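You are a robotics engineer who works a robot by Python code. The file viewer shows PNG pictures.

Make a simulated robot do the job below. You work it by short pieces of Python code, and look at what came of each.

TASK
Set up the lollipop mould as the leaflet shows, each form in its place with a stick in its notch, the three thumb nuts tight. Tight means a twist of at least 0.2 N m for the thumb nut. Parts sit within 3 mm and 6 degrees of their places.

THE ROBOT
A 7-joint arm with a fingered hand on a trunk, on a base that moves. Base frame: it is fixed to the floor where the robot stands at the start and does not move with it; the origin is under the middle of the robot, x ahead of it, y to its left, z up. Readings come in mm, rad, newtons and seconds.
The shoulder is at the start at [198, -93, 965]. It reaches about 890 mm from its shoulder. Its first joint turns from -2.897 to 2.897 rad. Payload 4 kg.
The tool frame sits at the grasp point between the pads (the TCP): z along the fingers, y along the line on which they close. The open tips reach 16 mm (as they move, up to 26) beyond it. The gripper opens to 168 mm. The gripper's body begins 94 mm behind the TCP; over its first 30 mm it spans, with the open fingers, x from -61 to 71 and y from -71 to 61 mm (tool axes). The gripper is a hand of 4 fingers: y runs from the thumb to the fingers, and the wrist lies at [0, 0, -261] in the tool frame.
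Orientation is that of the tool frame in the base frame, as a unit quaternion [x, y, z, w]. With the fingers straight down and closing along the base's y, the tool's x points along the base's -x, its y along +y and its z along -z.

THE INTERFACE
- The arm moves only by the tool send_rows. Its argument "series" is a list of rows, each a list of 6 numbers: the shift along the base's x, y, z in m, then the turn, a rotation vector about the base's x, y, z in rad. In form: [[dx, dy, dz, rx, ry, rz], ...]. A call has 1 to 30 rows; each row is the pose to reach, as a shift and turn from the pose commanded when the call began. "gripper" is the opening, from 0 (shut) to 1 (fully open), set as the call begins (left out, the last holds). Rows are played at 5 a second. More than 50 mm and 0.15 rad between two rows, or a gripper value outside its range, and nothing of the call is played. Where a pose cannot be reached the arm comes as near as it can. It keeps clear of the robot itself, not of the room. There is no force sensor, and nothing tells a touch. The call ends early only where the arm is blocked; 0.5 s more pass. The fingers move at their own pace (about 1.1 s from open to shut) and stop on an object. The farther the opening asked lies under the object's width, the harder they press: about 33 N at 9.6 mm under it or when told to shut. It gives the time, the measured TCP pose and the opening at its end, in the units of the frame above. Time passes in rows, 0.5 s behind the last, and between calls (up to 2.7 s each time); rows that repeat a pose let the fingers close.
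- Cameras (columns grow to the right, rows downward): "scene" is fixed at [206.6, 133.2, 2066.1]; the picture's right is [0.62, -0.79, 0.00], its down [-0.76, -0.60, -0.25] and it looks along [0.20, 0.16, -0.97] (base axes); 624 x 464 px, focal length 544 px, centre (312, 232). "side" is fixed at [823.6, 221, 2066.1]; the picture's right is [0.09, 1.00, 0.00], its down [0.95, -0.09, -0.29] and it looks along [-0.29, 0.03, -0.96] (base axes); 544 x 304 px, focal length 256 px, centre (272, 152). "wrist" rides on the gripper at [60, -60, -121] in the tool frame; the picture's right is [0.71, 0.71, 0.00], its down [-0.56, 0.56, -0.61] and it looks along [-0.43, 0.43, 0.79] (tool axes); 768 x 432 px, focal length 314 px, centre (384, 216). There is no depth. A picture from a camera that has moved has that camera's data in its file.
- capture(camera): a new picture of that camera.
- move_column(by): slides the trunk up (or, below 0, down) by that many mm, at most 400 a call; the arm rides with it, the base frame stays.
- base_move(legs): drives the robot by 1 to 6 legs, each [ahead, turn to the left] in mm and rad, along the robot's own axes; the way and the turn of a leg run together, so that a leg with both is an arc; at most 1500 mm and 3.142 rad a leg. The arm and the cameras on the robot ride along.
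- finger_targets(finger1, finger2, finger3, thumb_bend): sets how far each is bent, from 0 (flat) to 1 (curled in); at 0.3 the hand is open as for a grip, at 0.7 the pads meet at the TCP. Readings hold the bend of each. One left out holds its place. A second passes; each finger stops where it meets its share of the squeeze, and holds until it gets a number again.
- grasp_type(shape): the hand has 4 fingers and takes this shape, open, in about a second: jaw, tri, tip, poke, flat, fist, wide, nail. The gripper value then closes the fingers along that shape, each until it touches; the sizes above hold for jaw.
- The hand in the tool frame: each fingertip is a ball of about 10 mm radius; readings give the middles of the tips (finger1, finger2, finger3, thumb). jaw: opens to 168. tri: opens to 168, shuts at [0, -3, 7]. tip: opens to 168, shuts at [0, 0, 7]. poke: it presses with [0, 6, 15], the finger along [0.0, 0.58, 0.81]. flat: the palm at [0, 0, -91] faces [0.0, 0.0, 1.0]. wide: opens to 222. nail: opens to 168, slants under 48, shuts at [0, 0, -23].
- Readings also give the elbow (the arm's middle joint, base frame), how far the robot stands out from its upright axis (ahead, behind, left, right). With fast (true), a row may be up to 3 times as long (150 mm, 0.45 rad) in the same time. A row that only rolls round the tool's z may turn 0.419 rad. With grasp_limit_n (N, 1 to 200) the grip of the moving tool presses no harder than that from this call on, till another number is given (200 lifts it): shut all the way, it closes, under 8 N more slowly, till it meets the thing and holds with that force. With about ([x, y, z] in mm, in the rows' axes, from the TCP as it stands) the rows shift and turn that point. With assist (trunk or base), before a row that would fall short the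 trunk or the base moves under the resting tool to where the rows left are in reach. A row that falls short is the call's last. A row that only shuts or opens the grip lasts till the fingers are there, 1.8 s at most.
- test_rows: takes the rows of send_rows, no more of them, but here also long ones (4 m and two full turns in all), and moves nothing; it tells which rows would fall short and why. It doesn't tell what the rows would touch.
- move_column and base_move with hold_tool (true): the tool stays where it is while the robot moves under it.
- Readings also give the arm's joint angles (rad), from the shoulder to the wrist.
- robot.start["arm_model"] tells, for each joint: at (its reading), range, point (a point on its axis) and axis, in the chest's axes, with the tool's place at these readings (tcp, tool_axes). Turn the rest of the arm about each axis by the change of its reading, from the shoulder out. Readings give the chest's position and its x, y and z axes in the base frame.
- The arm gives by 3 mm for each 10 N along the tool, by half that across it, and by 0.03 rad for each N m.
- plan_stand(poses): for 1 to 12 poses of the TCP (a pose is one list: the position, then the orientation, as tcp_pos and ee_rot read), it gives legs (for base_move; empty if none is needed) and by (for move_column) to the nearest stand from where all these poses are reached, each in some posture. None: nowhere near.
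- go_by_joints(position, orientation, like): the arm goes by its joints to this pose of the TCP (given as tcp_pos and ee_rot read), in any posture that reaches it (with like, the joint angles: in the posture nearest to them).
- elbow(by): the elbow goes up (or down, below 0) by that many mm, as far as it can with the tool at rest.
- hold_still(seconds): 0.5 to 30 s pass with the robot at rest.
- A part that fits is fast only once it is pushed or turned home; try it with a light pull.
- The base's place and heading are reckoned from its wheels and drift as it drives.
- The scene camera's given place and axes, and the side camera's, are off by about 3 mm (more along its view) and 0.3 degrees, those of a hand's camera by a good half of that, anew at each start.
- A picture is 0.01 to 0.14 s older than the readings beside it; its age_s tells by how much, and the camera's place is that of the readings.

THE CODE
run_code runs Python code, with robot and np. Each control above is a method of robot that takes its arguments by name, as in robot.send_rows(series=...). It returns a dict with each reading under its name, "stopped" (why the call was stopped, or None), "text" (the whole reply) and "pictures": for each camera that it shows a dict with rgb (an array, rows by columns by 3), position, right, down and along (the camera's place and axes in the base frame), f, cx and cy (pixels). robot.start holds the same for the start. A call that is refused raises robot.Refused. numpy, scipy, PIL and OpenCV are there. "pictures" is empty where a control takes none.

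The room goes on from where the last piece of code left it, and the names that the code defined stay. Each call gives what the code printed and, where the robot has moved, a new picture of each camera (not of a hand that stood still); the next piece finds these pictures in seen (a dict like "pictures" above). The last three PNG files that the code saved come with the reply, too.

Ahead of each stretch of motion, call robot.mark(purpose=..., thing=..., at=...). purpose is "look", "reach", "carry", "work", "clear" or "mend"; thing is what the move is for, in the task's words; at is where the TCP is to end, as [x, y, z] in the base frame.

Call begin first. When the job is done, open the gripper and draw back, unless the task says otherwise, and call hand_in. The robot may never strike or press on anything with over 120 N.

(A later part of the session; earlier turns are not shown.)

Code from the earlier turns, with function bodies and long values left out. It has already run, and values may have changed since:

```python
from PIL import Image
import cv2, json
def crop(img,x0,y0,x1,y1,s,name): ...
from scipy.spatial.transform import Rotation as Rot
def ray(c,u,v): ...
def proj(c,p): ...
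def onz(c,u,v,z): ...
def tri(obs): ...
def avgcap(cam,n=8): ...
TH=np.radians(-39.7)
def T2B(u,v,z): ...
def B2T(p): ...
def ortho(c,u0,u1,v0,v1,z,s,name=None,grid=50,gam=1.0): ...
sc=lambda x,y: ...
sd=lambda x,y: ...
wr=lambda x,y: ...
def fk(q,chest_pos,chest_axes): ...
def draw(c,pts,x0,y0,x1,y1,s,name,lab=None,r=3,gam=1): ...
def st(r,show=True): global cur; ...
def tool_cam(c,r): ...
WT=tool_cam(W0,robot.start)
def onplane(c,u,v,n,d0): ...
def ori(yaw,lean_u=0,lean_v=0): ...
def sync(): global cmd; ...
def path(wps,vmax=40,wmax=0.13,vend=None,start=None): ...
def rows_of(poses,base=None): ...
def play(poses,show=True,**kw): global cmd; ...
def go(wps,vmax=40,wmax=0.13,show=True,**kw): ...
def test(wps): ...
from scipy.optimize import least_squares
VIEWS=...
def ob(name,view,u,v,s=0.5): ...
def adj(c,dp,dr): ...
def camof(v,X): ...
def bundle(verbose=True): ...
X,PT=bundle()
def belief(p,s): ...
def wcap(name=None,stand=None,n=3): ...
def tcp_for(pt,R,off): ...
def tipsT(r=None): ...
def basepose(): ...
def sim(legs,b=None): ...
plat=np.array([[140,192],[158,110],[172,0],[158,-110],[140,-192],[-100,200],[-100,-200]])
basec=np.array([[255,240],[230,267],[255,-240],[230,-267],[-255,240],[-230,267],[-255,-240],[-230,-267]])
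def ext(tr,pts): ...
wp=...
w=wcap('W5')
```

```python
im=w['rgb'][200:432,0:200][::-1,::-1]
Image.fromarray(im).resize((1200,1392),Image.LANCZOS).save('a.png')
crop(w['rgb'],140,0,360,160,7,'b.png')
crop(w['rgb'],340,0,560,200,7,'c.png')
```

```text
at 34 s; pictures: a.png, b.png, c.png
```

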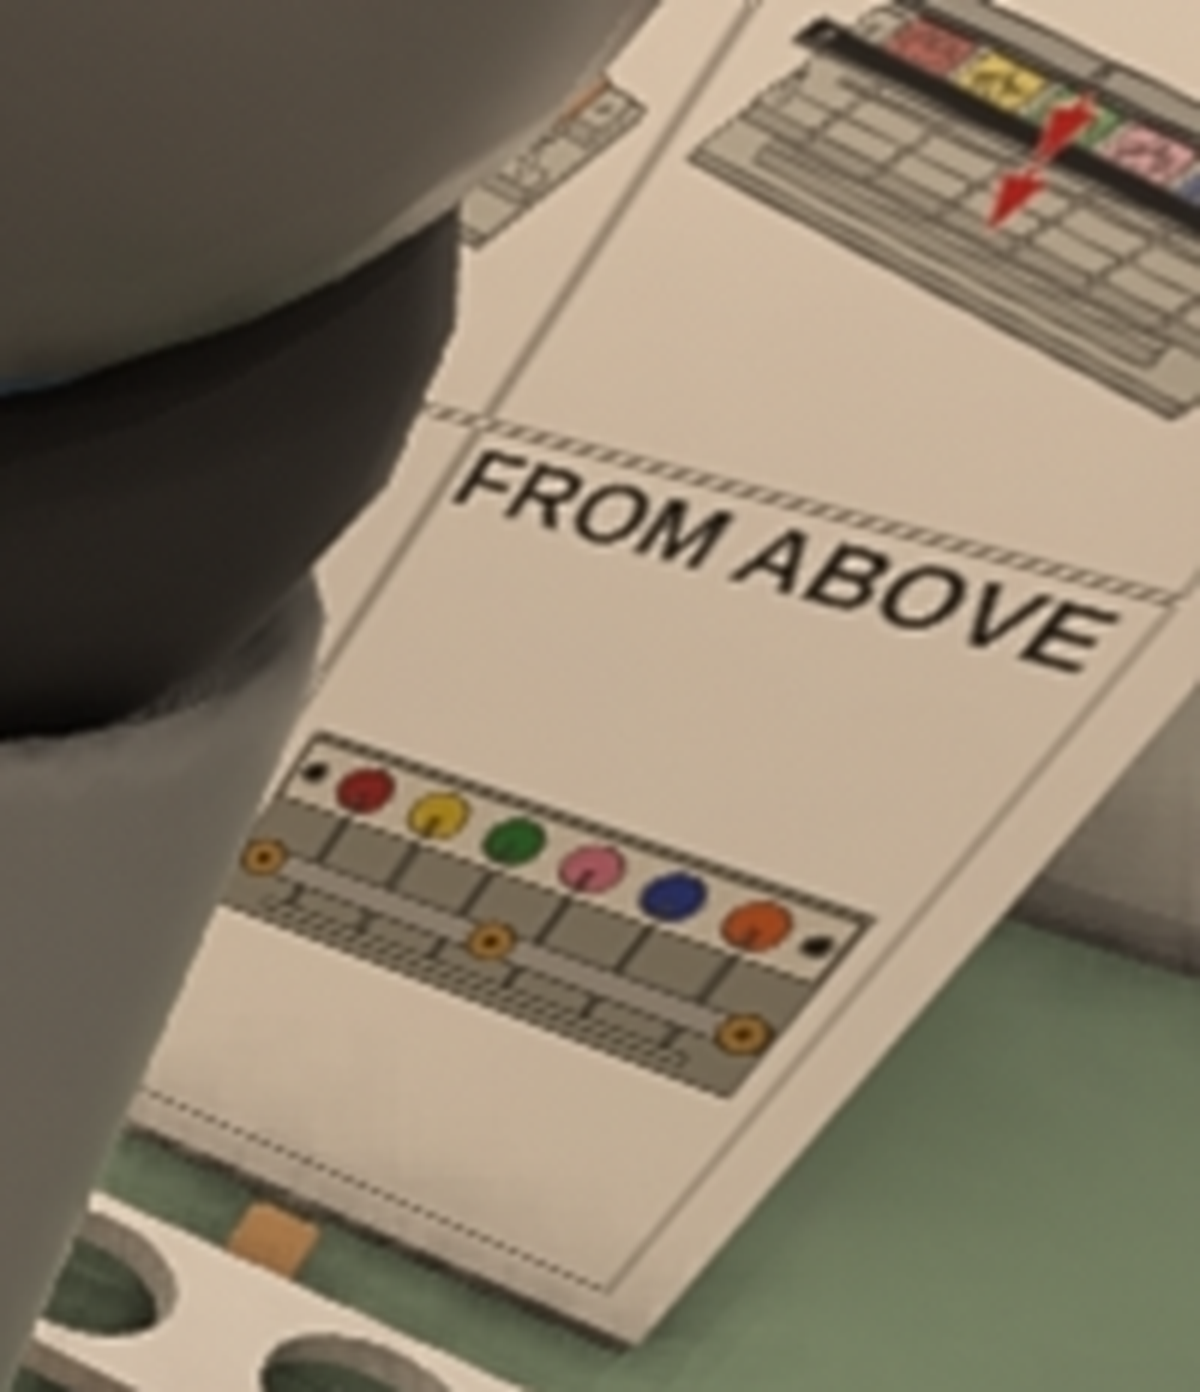

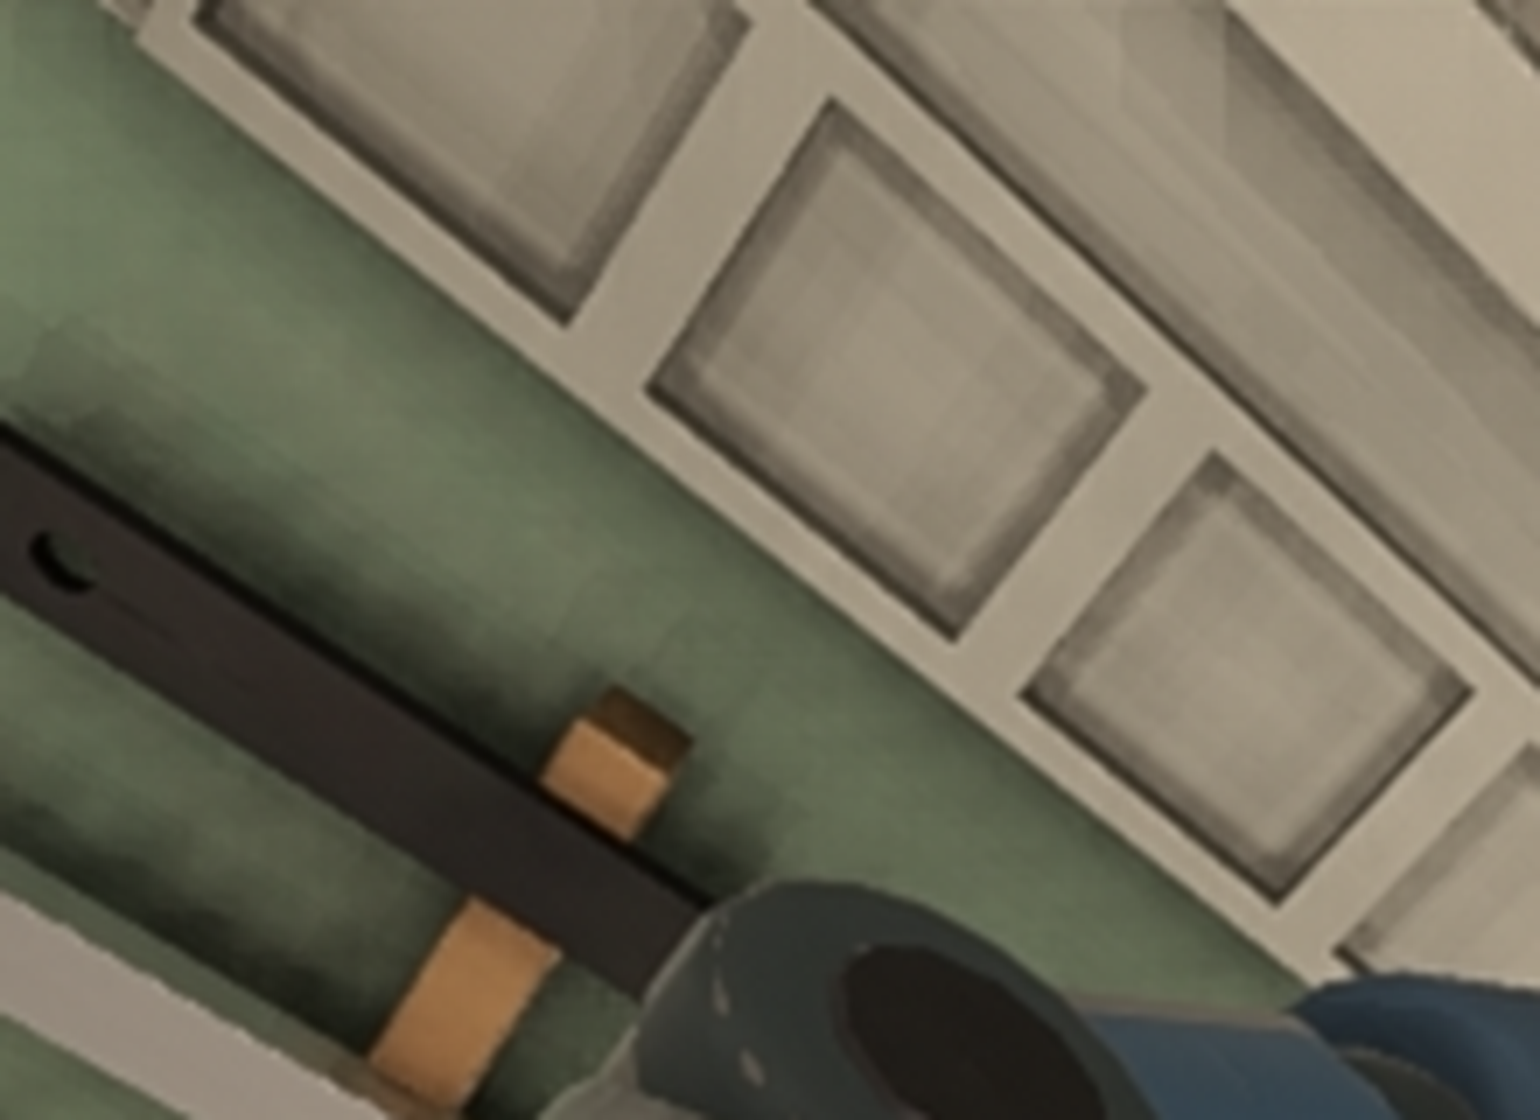

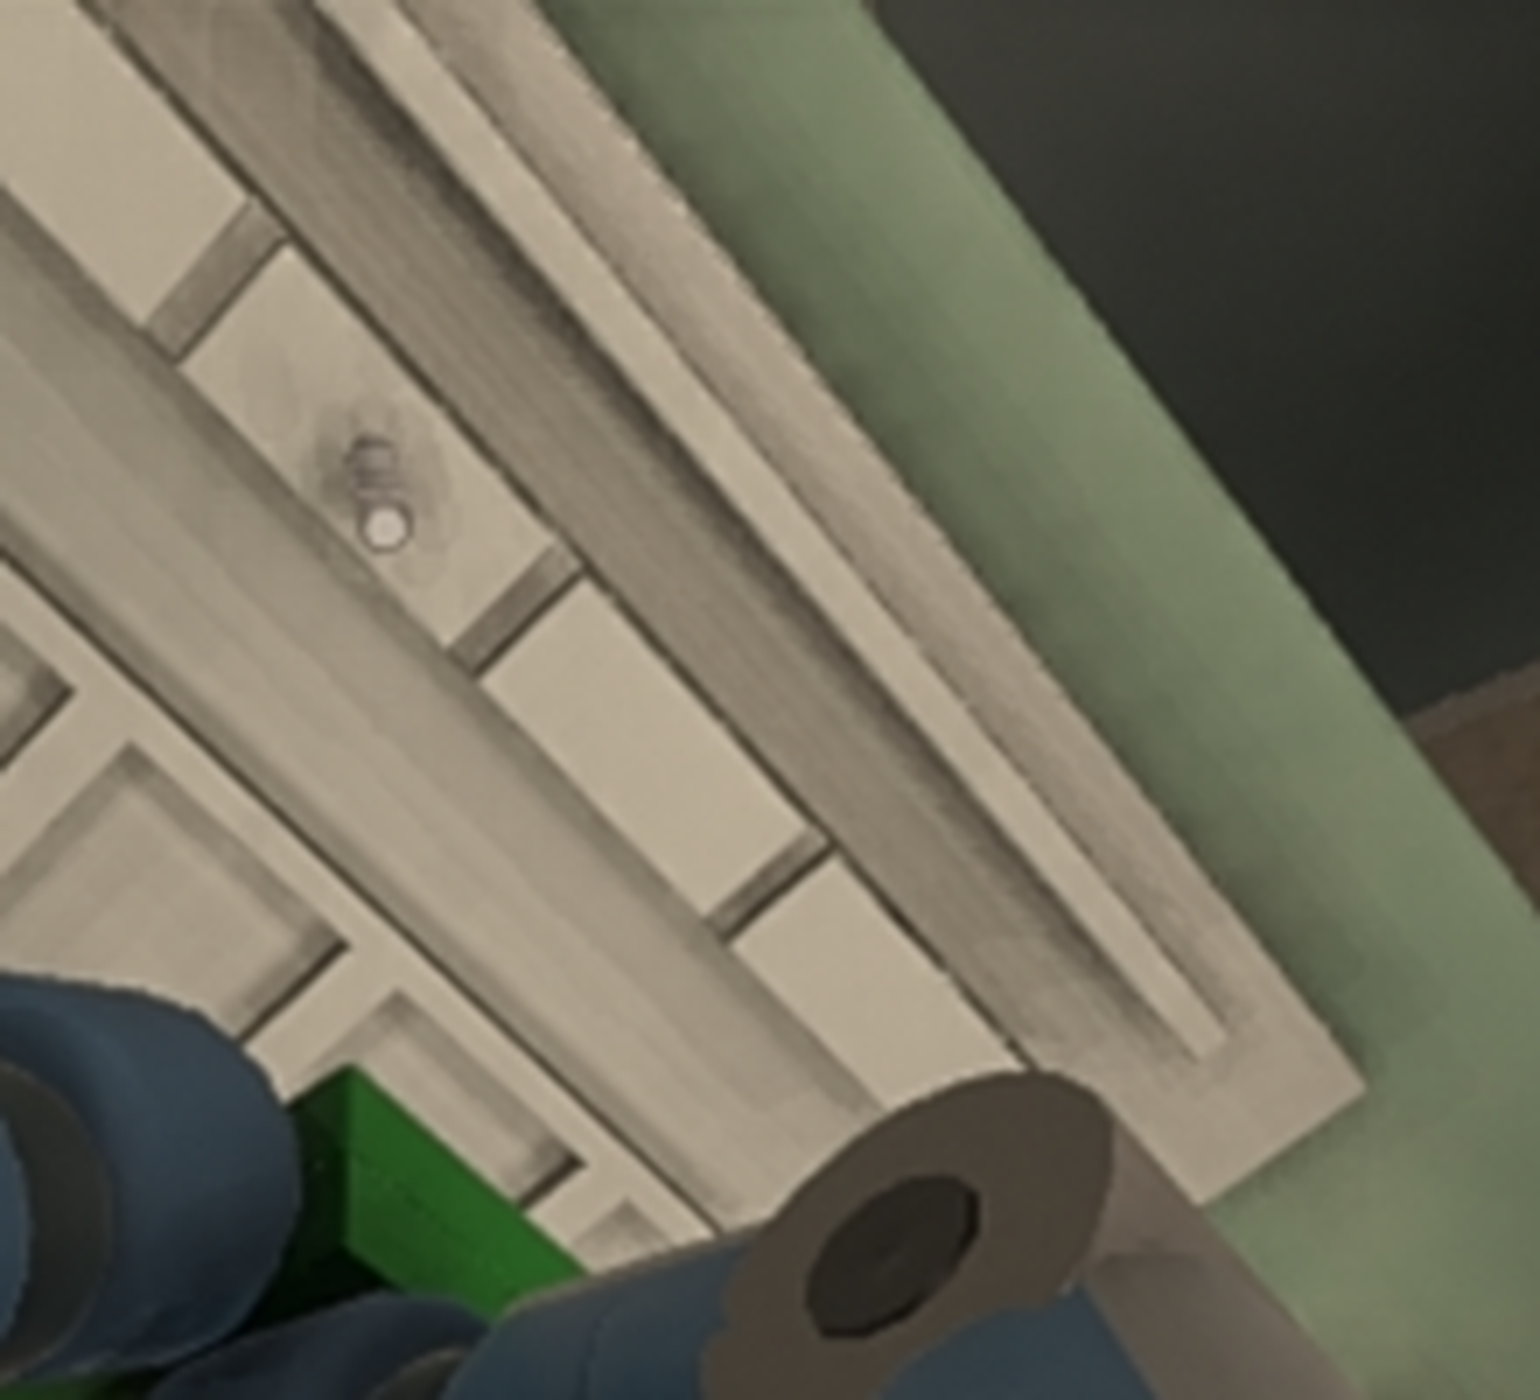

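```python
pb=lambda x,y:(140+x/7,y/7);pc=lambda x,y:(340+x/7,y/7)
pk={(6,1,1):pb(193,20),(6,-1,1):pb(568,328),(6,-1,-1):pb(750,22),(5,1,1):pb(645,388),(5,-1,1):pb(955,642),(5,1,-1):pb(832,97),(5,-1,-1):pb(1147,388),
(4,1,1):pb(1019,694),(4,-1,1):pb(1279,907),(4,1,-1):pb(1214,450),(4,-1,-1):pb(1475,690),(3,1,1):pb(1334,953),(3,1,-1):pc(130,743),(3,-1,-1):pc(350,945),(2,1,-1):pc(399,990),(2,-1,-1):pc(586,1162),(1,1,-1):pc(628,1197)}
nk={(4,1,-1):pc(247,197),(4,-1,-1):pc(289,245),(4,1,1):pc(142,330),(4,-1,1):pc(181,366),(3,1,-1):pc(558,540),(3,-1,-1):pc(587,577),(3,1,1):pc(447,651),(3,-1,1):pc(479,683),(2,1,-1):pc(813,826),(2,-1,-1):pc(836,853),(2,1,1):pc(704,920),(2,-1,1):pc(729,944)}
def M2B(Mp,m,n,z):
    c,s=np.cos(Mp[2]),np.sin(Mp[2]);return T2B(Mp[0]+c*m-s*n,Mp[1]+s*m+c*n,z)
def res(x):
    r=[]
    for (i,a,b),px in pk.items(): r+=list(proj(w,M2B(x,-175+50*i+a*x[4]/2,b*x[4]/2,x[3]))-px)
    for (i,a,b),px in nk.items(): r+=list(proj(w,M2B(x,-175+50*i+a*x[6]/2,x[7]+b*x[8]/2,x[5]))-px)
    return r
so=least_squares(res,[542,485,-0.02,865,42,875,5,-65,18]);print(so.x,np.degrees(so.x[2]),np.std(so.fun))
Mp=so.x[:3].copy()
im=(255*(w['rgb']/255.)**0.5).astype(np.uint8)
crop(im,320,140,440,240,12,'a.png')
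```

```text
[542.97 485.13  -0.02 867.82  40.46 877.9    5.67 -67.06  17.47] -1.1312666517533319 0.23693603745771935
at 34 s; pictures: a.png
```

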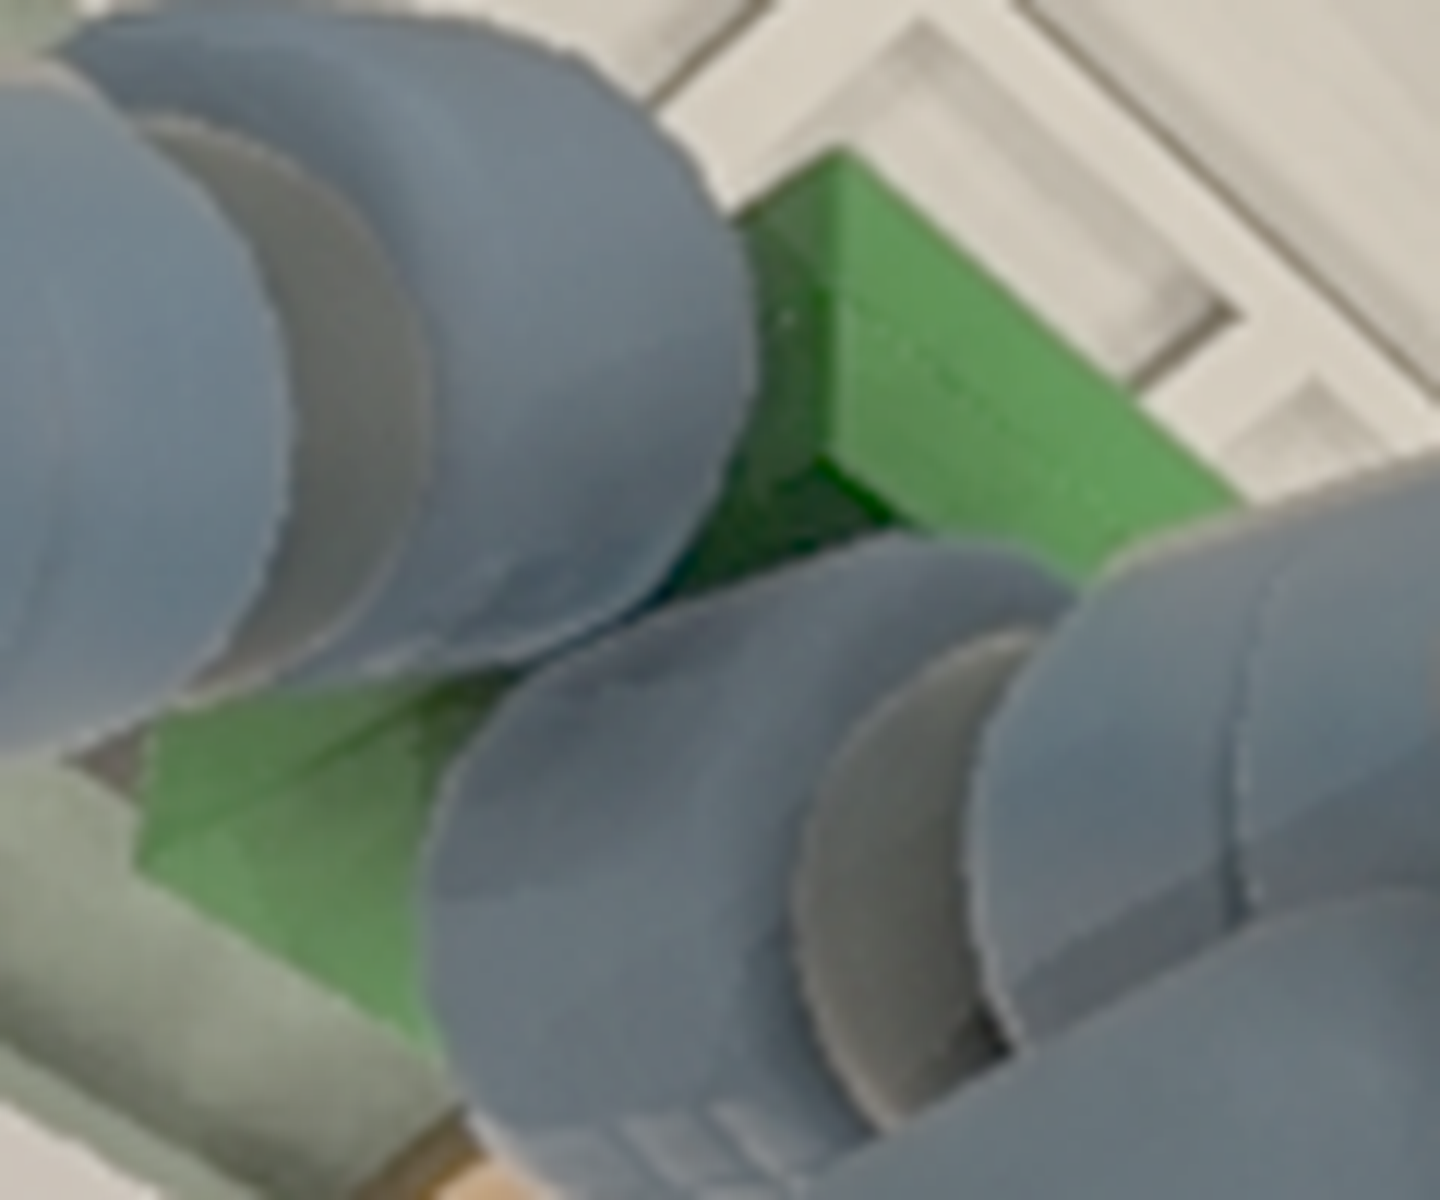

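```python
def vcam(n):
    v=VIEWS[n];return adj(v['cam'],v['R']@X['he'][:3],v['R']@X['he'][3:]/1000)
c2,c3=vcam('W2'),vcam('W3')
o2=lambda x,y:proj(c2,T2B(-400+x/6,980-y/6,866));o3=lambda x,y:proj(c3,T2B(-390+x/8,940-y/8,866))
dat=[(c2,(-1,1,1),o2(342,476)),(c2,(1,1,1),o2(583,498)),(c2,(1,-1,1),o2(560,741)),(c2,(-1,-1,1),o2(320,714)),(c2,(1,1,0),o2(608,527)),(c2,(1,-1,0),o2(586,747)),
(c3,(-1,1,1),o3(377,313)),(c3,(1,1,1),o3(695,340)),(c3,(1,-1,1),o3(666,662)),(c3,(1,1,0),o3(745,334)),(c3,(1,-1,0),o3(719,616)),(c3,(-1,1,0),o3(462,301))]
so=least_squares(lambda x:np.concatenate([proj(c,M2B(x,a*x[3]/2,b*x[3]/2,x[4]-(1-t)*x[5]))-px for c,(a,b,t),px in dat]),[-325,879,-0.09,40,866,17]);print(so.x,so.fun.std())
def linedist(c,p,q,px):
    a,b=proj(c,p),proj(c,q);d=(b-a)/np.linalg.norm(b-a);e=np.array(px)-a;return d[0]*e[1]-d[1]*e[0]
wt=tool_cam(w,cur);pa=lambda x,y:np.array([320+x/12,140+y/12])
for H in (16,17,18):
  def res(x):
    Rf=Rot.from_rotvec(x[3:6]).as_matrix();Q=lambda a,b,t:x[:3]+Rf@np.array([20*a,20*b,(1-t)*H])
    r=list(proj(wt,Q(1,-1,1))-pa(828,455))+list(proj(wt,Q(1,-1,0))-pa(843,146))+list(proj(wt,Q(-1,-1,1))-pa(133,866))
    r+=[linedist(wt,Q(1,-1,0),Q(1,1,0),pa(1245,500)),linedist(wt,Q(1,-1,1),Q(1,1,1),pa(920,527)),linedist(wt,Q(-1,-1,1),Q(-1,1,1),pa(440,1068)),linedist(wt,Q(1,-1,0),Q(-1,-1,0),pa(735,217)),linedist(wt,Q(-1,-1,1),Q(-1,-1,0),pa(152,715))]
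    return r
  so=least_squares(res,[-7,8,5,0,0,0]);print(H,so.x[:3],np.degrees(so.x[3:]),so.fun.std())
```

```text
[-325.19  879.02   -0.1    40.08  865.29   17.27] 0.37989712933869724
16 [-7.5   8.64  4.85] [ 9.49 12.78  2.68] 0.32052680467580674
17 [-8.72  9.54  6.69] [ 9.22 12.07  3.33] 0.22207175094057718
18 [-9.83 10.35  8.29] [ 8.8  11.43  3.9 ] 0.32339756394171826
at 34 s; pictures: none, as the robot has not moved
```

```python
def overlay(c,lines=(),circles=(),box=None,s=8,name='a.png',gam=0.6):
    x0,y0,x1,y1=box
    im=np.array(Image.fromarray((255*(c['rgb']/255.)**gam).astype(np.uint8)[y0:y1,x0:x1]).resize((int((x1-x0)*s),int((y1-y0)*s)),Image.LANCZOS))
    f=lambda p:tuple(np.round((proj(c,p)-[x0,y0])*s*16-8).astype(int))
    for L in lines:
        for a,b in zip(L[:-1],L[1:]): cv2.line(im,f(a),f(b),(255,0,255),1,cv2.LINE_AA,4)
    for p,r in circles:
        d=p-c['position'];D=np.linalg.norm(d);d=d/D;e1=np.cross(d,[0.3,0.5,0.8]);e1/=np.linalg.norm(e1);e2=np.cross(d,e1)
        L=[p+r*(e1*np.cos(t)+e2*np.sin(t)) for t in np.linspace(0,2*np.pi,40)]
        for a,b in zip(L[:-1],L[1:]): cv2.line(im,f(a),f(b),(0,255,255),1,cv2.LINE_AA,4)
    Image.fromarray(im).save(name)
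H=16;so=least_squares(res,[-7,8,5,0,0,0]);FG=so.x.copy()
def boxlines(p,R,hx,hy,H):
    Q=lambda a,b,t:p+R@np.array([hx*a,hy*b,(1-t)*H]);cs=[(1,1),(1,-1),(-1,-1),(-1,1),(1,1)]
    return [[Q(a,b,t) for a,b in cs] for t in(0,1)]+[[Q(a,b,0),Q(a,b,1)] for a,b in cs[:4]]
overlay(wt,boxlines(FG[:3],Rot.from_rotvec(FG[3:]).as_matrix(),20,20,16),[(np.array(t),10) for t in cur['fingertips']],(290,120,510,330),6)
overlay(WT,[],[(np.array(t),10) for t in robot.start['fingertips']],(100,0,700,350),2.5,'b.png')
```

```text
at 34 s; pictures: a.png, b.png
```

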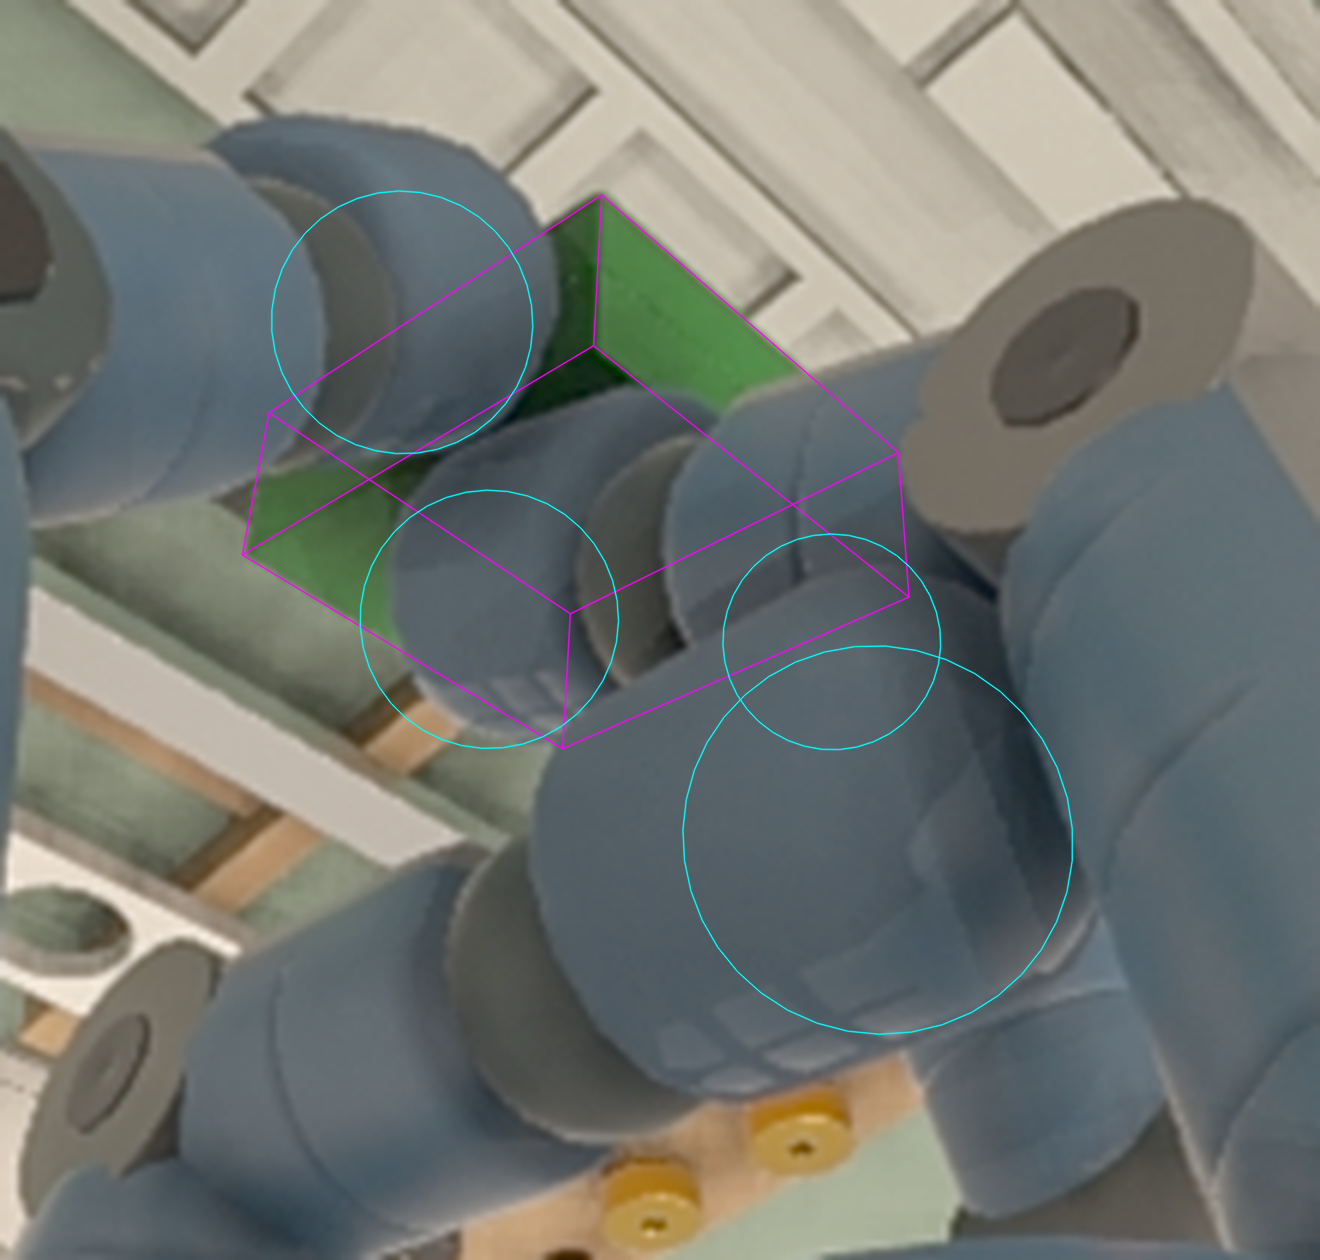

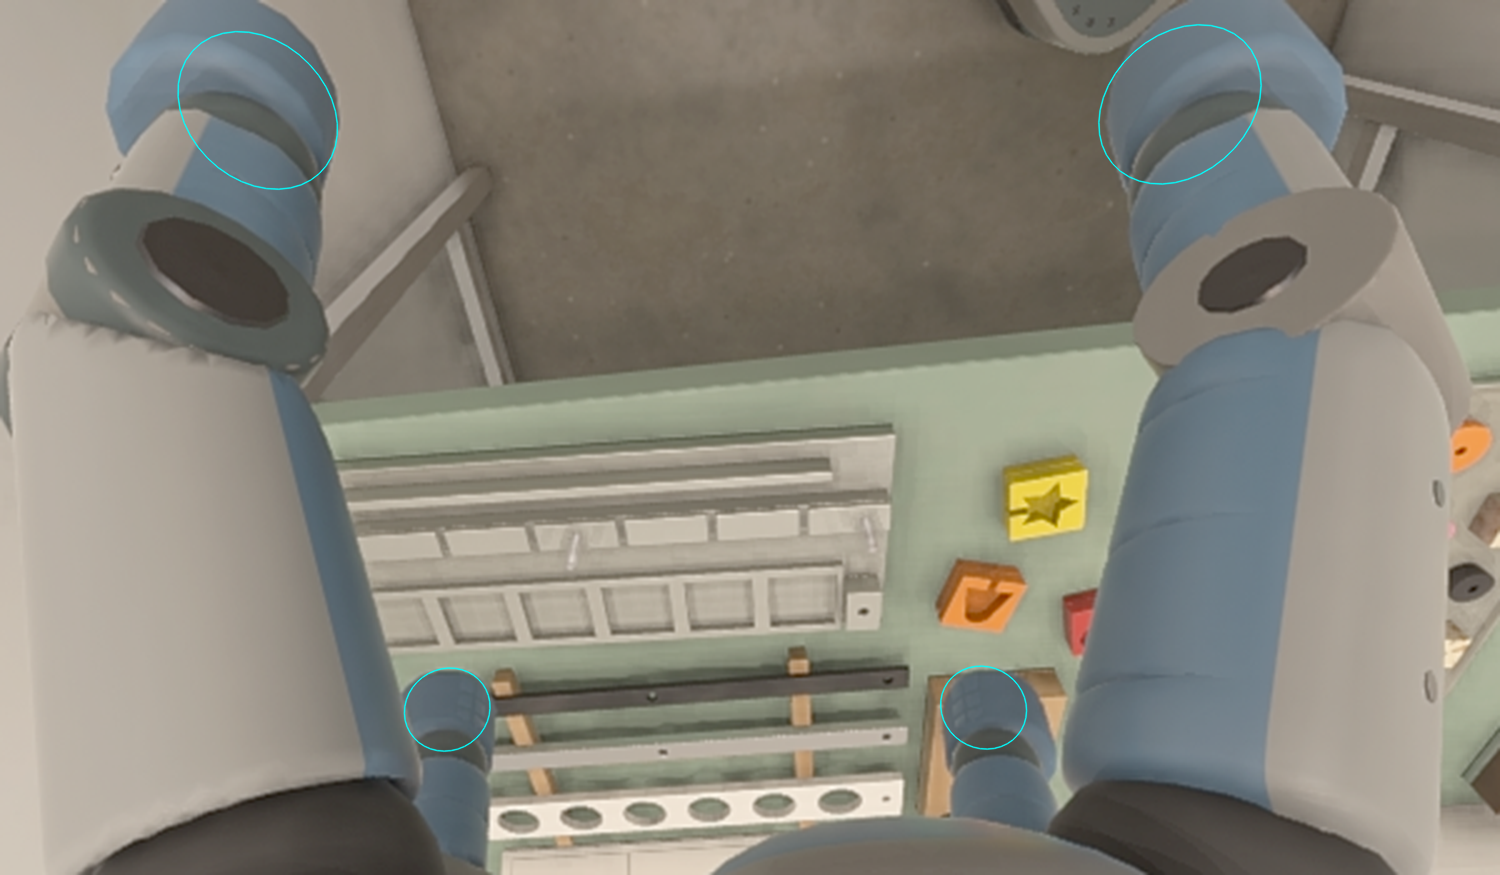

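```python
kn=onplane(wt,467.3,179.3,[0,1,0],-11)+[0,11,0];print('knuckle',kn)
def form_tcp(FG,m,n,ztop,eps,Mp):
    Rw=ori(180+np.degrees(Mp[2]))@Rot.from_rotvec([0,np.radians(eps),0]).as_matrix()
    Rt=Rw@Rot.from_rotvec(FG[3:]).as_matrix().T
    return B2T(M2B(Mp,m,n,ztop)-Rt@FG[:3]),Rt
for eps in (0,4,6,8,10):
    p,Rt=form_tcp(FG,-25,0,881,eps,Mp);d=Rt.T@(M2B(Mp,0,-67,906)-T2B(*p))-kn
    print(eps,p,B2T(-Rt[:,2]),'stud top from knuckle (tool axes)',d,np.hypot(d[0],d[2]))
p,Rt=form_tcp(FG,-25,0,903,7,Mp)
wp=[(p+[0,0,40],Rt),(p,Rt)]
test(wp+[(p-[0,0,23],Rt)])
robot.mark(purpose='carry',thing='green form',at=T2B(*(p-[0,0,22])).round().tolist())
go(wp,vmax=35)
print(B2T(cmd[0]))
w=wcap('W6')
def mouldlines(Mp,zp=867,zr=878,s=41):
    L=[]
    for i in range(6):
        m=-125+50*i;L.append([M2B(Mp,m+a*s/2,b*s/2,zp) for a,b in [(1,1),(1,-1),(-1,-1),(-1,1),(1,1)]])
        L.append([M2B(Mp,m+a*2.7,-67+b*8.8,zr) for a,b in [(1,1),(1,-1),(-1,-1),(-1,1),(1,1)]])
    return L
overlay(w,mouldlines(Mp),[],(200,0,560,260),4)
```

```text
knuckle [ 44.75   0.   -43.15]
0 [527.36 477.63 882.61] [ 0.16 -0.22  0.96] stud top from knuckle (tool axes) [ 8.11 -7.71  5.24] 9.653543103565031
4 [527.36 477.76 883.15] [ 0.17 -0.15  0.97] stud top from knuckle (tool axes) [10.71 -8.36  9.45] 14.283087341502798
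6 [527.36 477.84 883.42] [ 0.17 -0.12  0.98] stud top from knuckle (tool axes) [11.89 -8.7  11.62] 16.63038141645211
8 [527.37 477.93 883.68] [ 0.17 -0.08  0.98] stud top from knuckle (tool axes) [13.   -9.05 13.83] 18.9850331077143
10 [527.37 478.03 883.94] [ 0.17 -0.05  0.98] stud top from knuckle (tool axes) [14.03 -9.4  16.08] 21.341791862711833
every row is in reach
fingertips at the last pose, as now bent (base frame): [[717.0, 36.0, 892.0], [683.0, 55.0, 876.0], [700.0, 4.0, 932.0], [725.0, 21.0, 875.0]]
t 35.2 stop None | tcpT [525.99 479.05 906.1 ] z [-0.17  0.1  -0.98] y [-0.99 -0.03  0.17] gap 8.6
  q [ 0.08  0.77  0.29  2.09 -0.24  0.88 -2.63] bend [0.79, 0.57, 1.0, 0.65] tips [[-8.2, -0.2, -8.0], [-0.7, 35.4, 13.1], [22.5, 0.2, -52.1], [0.3, -18.1, 5.0]] trunk [-583.0, 7.0] base [204.5, -23.0, 0.513]
[527.36 477.89 905.55]
at 35 s; pictures: scene, wrist, side, a.png
```

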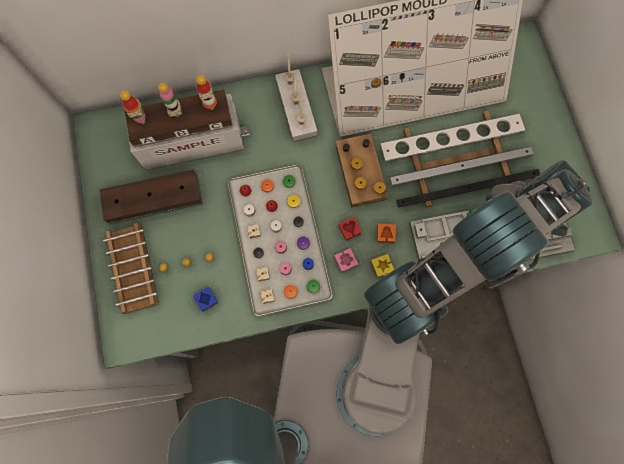

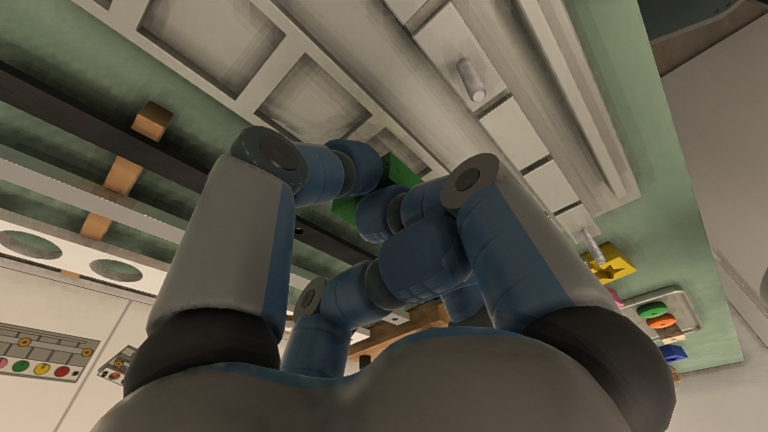

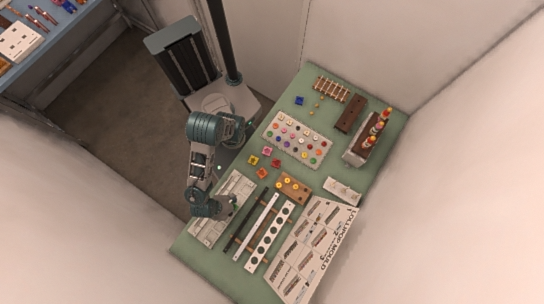

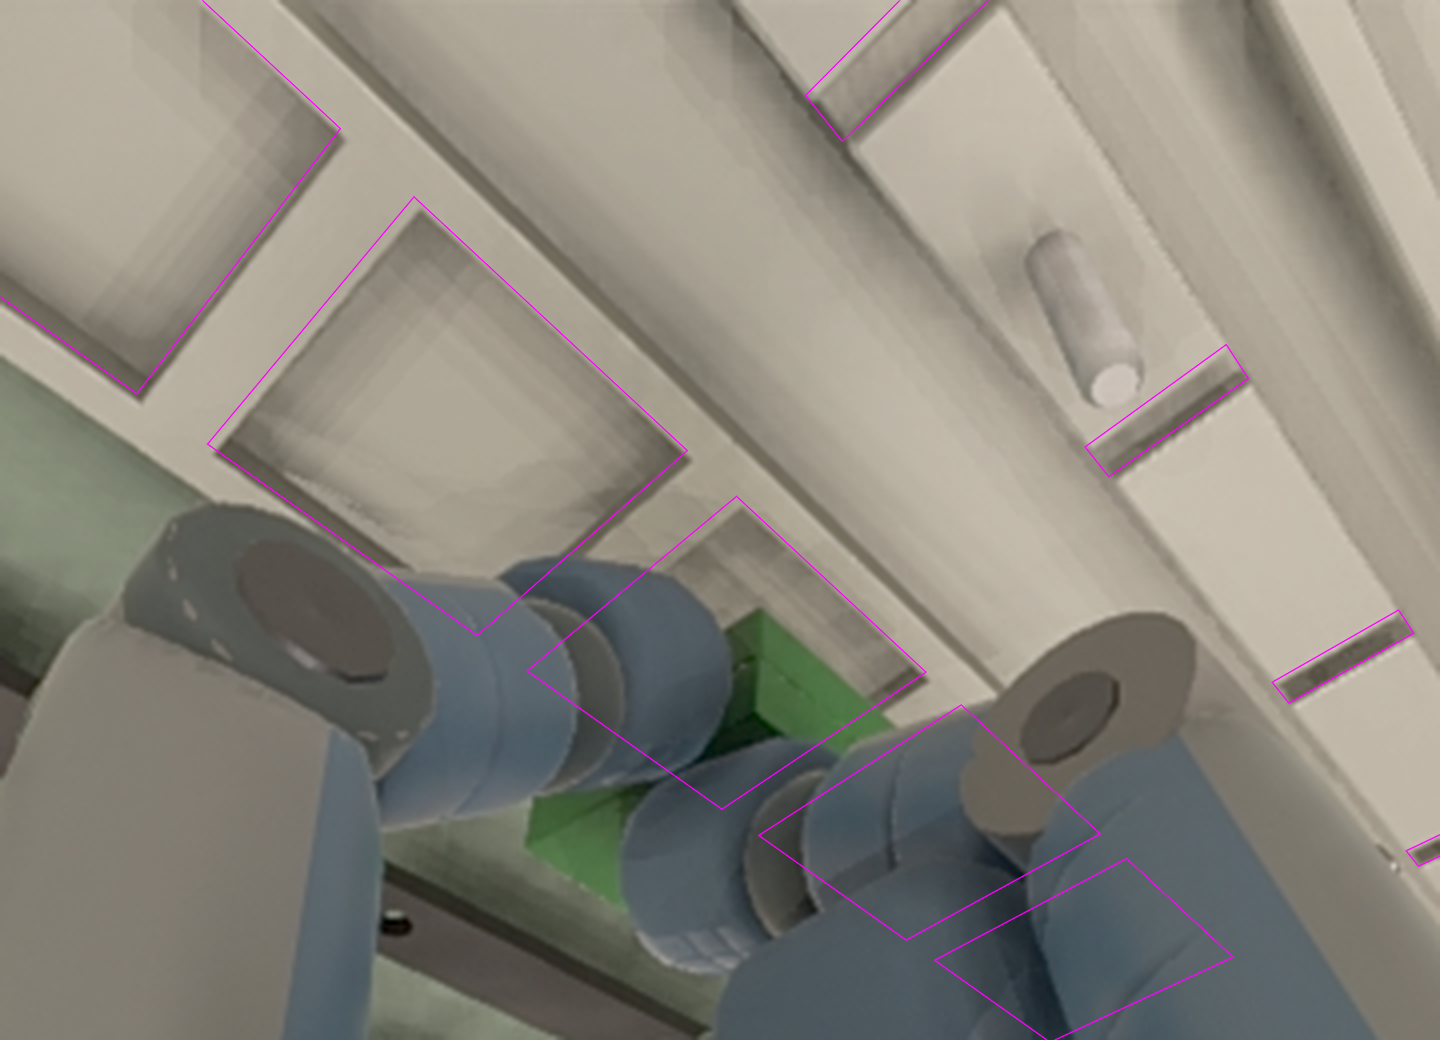

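```python
from scipy.ndimage import map_coordinates, gaussian_filter
def find_edges(c,segs,rng=4,step=3,mask=None,thr=3,img=None):
    """segs: list of (p,q,inside_point,sign): sign +1 = darker toward inside point. returns (seg index,t,pixel)"""
    g=gaussian_filter(c['rgb'].astype(float).mean(2) if img is None else img,0.6);out=[]
    for k,(p,q,ins,sg) in enumerate(segs):
        if min((p-c['position'])@c['along'],(q-c['position'])@c['along'])<20: continue
        a,b,i=proj(c,p),proj(c,q),proj(c,ins);L=np.linalg.norm(b-a)
        if L<4: continue
        d=(b-a)/L;n=np.array([-d[1],d[0]]);n=n if n@(i-a)>0 else -n
        for t in np.linspace(0.12,0.88,max(2,int(L/step))):
            x=proj(c,p+(q-p)*t)
            if not(rng+2<x[0]<g.shape[1]-rng-2 and rng+2<x[1]<g.shape[0]-rng-2): continue
            if mask is not None and mask[int(x[1]),int(x[0])]: continue
            s=np.arange(-rng,rng+.01,0.25);pr=0
            for o in(-1,0,1):
                xy=x+s[:,None]*n+o*d-0.5;pr=pr+map_coordinates(g,[xy[:,1],xy[:,0]],order=1)/3
            gr=-np.gradient(pr,0.25)*sg if sg else np.abs(np.gradient(pr,0.25));j=np.argmax(gr)
            if gr[j]<thr or j<2 or j>len(s)-3: continue
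            ww=np.clip(gr[max(0,j-4):j+5]-0.6*gr[j],0,None);sj=(s[max(0,j-4):j+5]*ww).sum()/ww.sum()
            out.append((k,t,x+sj*n))
    return out
def edge_res(c,segs,E):
    A=proj(c,np.array([s[0] for s in segs]));B=proj(c,np.array([s[1] for s in segs]))
    k=np.array([e[0] for e in E]);px=np.array([e[2] for e in E]);d=B[k]-A[k];d/=np.linalg.norm(d,axis=1)[:,None];e=px-A[k]
    return d[:,0]*e[:,1]-d[:,1]*e[:,0]
def handmask(c,r,grow=0):
    """capsule model of fingers + palm, in picture"""
    wt=tool_cam(c,r);m=np.zeros(c['rgb'].shape[:2],np.uint8)
    for t,e in zip(r['fingertips'],([1,0,0],[0,1,0],[-1,0,0],[0,-1,0])):
        t=np.array(t);e=np.array(e,float);b=e*44+[0,0,-108];rr,zz=t@e-44,t[2]+108;D=np.hypot(rr,zz);l1,l2=66,61
        a=np.arctan2(rr,zz)+np.arccos(np.clip((l1*l1+D*D-l2*l2)/(2*l1*D),-1,1));k=b+e*l1*np.sin(a)+np.array([0,0,l1*np.cos(a)])
        for p in list(np.linspace(b,k,12))+list(np.linspace(k,t,12)):
            d=p-wt['position'];zc=d@wt['along']
            if zc<15: continue
            u,v=proj(wt,p);cv2.circle(m,(int(u),int(v)),int((15+grow)*wt['f']/zc*np.sqrt(np.linalg.norm(d)/zc)),1,-1)
    m[315:]=1
    return m>0
MD=dict(zp=867.,zr=878.,s=41.,nw=5.4,rn=-67.,rw=17.6)
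def mouldsegs(Mp,D=None,skip=()):
    D=D or MD;S=[];Q=lambda m,n,z:M2B(Mp,m,n,z+(Mp[3] if len(Mp)>3 else 0))
    for i in range(6):
        m=-125+50*i;cs=[Q(m+a*D['s']/2,b*D['s']/2,D['zp']) for a,b in [(1,1),(1,-1),(-1,-1),(-1,1),(1,1)]]
        if i+1 not in skip: S+=[(cs[j],cs[j+1],Q(m,0,D['zp']),1) for j in range(4)]
        for a in(-1,1): S.append((Q(m+a*D['nw']/2,D['rn']-D['rw']/2,D['zr']),Q(m+a*D['nw']/2,D['rn']+D['rw']/2,D['zr']),Q(m,D['rn'],D['zr']),1))
    for a,b in [(-170,-128)]+[(-122+50*i,-78+50*i) for i in range(5)]+[(128,170)]:
        for s in(-1,1): S.append((Q(a,D['rn']+s*D['rw']/2,D['zr']),Q(b,D['rn']+s*D['rw']/2,D['zr']),Q((a+b)/2,D['rn'],D['zr']),-1))
    return S
def fitmould(c,r,Mp0,skip=(),free=(),rngs=(5,2.5),extra=None,verbose=True):
    mask=handmask(c,r);mask=mask|extra if extra is not None else mask
    x=np.r_[Mp0[:3],Mp0[3] if len(Mp0)>3 else 0,[MD[k] for k in free]]
    sg=lambda x:mouldsegs(x[:4],{**MD,**dict(zip(free,x[4:]))},skip)
    for rg in rngs:
        E=find_edges(c,sg(x),rg,mask=mask)
        so=least_squares(lambda x:edge_res(c,sg(x),E),x,loss='cauchy',f_scale=0.4,x_scale=[1,1,0.01,1]+[1]*len(free));x=so.x
    if verbose: print('mould',x[:2],'deg %.2f dz %.2f'%(np.degrees(x[2]),x[3]),dict(zip(free,x[4:].round(2))),'n',len(E),'med',np.median(np.abs(so.fun)).round(2))
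    return x
for n in('W5','W6'):
    x=fitmould(vcam(n),VIEWS[n]['r'],Mp,free=('zr','s','nw','rn','rw'))
Image.fromarray((w['rgb']*(1-0.6*handmask(w,cur)[...,None])).astype(np.uint8)).save('a.png')
```

```text
mould [542.99 485.26] deg -1.15 dz 0.68 {'zr': np.float64(876.77), 's': np.float64(41.06), 'nw': np.float64(5.78), 'rn': np.float64(-67.11), 'rw': np.float64(17.42)} n 389 med 0.08
mould [542.11 484.96] deg -1.19 dz 1.40 {'zr': np.float64(876.53), 's': np.float64(41.0), 'nw': np.float64(5.61), 'rn': np.float64(-66.85), 'rw': np.float64(17.29)} n 460 med 0.11
at 35 s; pictures: a.png
```

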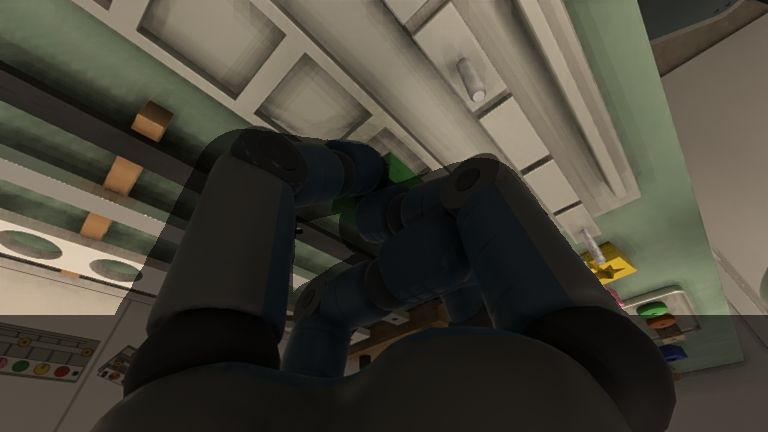

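```python
MD.update(zp=868.,zr=877.6,s=41.,nw=5.6,rn=-67.,rw=17.4)
Mp=fitmould(w,cur,Mp)
def rel(p,R):
    """command that brings the measured pose to p (table frame), R"""
    Rm=Rot.from_quat(cur['ee_rot']).as_matrix()
    return (B2T(cmd[0])+np.asarray(p)-B2T(cur['tcp_pos']),R@Rm.T@cmd[1])
p,Rt=form_tcp(FG,-25,1.7,884.3,7,Mp);print(p,rel(p,Rt)[0],np.degrees(Rot.from_matrix(rel(p,Rt)[1]@cmd[1].T).as_rotvec()))
q=rel(p,Rt)
go([(q[0]+[0,0,8],q[1]),q],vmax=8)
print(p,tipsT())
w=wcap('W7');M7=fitmould(w,cur,Mp)
def formworld(FG):
    R=Rot.from_quat(cur['ee_rot']).as_matrix();return np.array(cur['tcp_pos'])+R@FG[:3],R@Rot.from_rotvec(FG[3:]).as_matrix()
def B2M(Mp,p):
    t=B2T(p);c,s=np.cos(Mp[2]),np.sin(Mp[2]);d=t[:2]-Mp[:2];return np.array([c*d[0]+s*d[1],-s*d[0]+c*d[1],t[2]-(Mp[3] if len(Mp)>3 else 0)])
fp,fR=formworld(FG)
print([B2M(M7,fp+fR@[20*a,20*b,16]) for a,b in[(1,1),(1,-1),(-1,-1),(-1,1)]])
overlay(w,[s[:2] for s in mouldsegs(M7)]+boxlines(fp,fR,20,20,16),[],(300,110,470,250),8)
```

```text
mould [542.09 485.1 ] deg -1.21 dz 0.21 {} n 459 med 0.16
[526.52 479.59 886.85] [527.89 478.42 886.3 ] [-0.13  0.06 -0.14]
t 36.7 stop None | tcpT [527.   479.24 886.5 ] z [-0.17  0.1  -0.98] y [-0.99 -0.03  0.16] gap 8.4
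  q [ 0.08  0.76  0.33  2.1  -0.23  0.82 -2.64] bend [0.79, 0.57, 1.0, 0.65] tips [[-8.2, -0.2, -8.0], [-0.7, 35.4, 13.1], [22.5, 0.2, -52.1], [0.3, -18.1, 5.0]] trunk [-583.0, 7.0] base [204.5, -23.0, 0.513]
[526.52 479.59 886.85] [[528.45 486.59 895.18]
 [489.92 480.35 879.52]
 [535.63 451.54 935.27]
 [544.02 479.94 878.6 ]]
mould [543.05 486.  ] deg -1.11 dz 0.14 {} n 452 med 0.21
[array([-45.44, -21.31, 870.3 ]), array([ -5.44, -21.29, 870.35]), array([ -5.45,  18.42, 865.54]), array([-45.45,  18.4 , 865.49])]
at 37 s; pictures: scene, wrist, side, a.png
```

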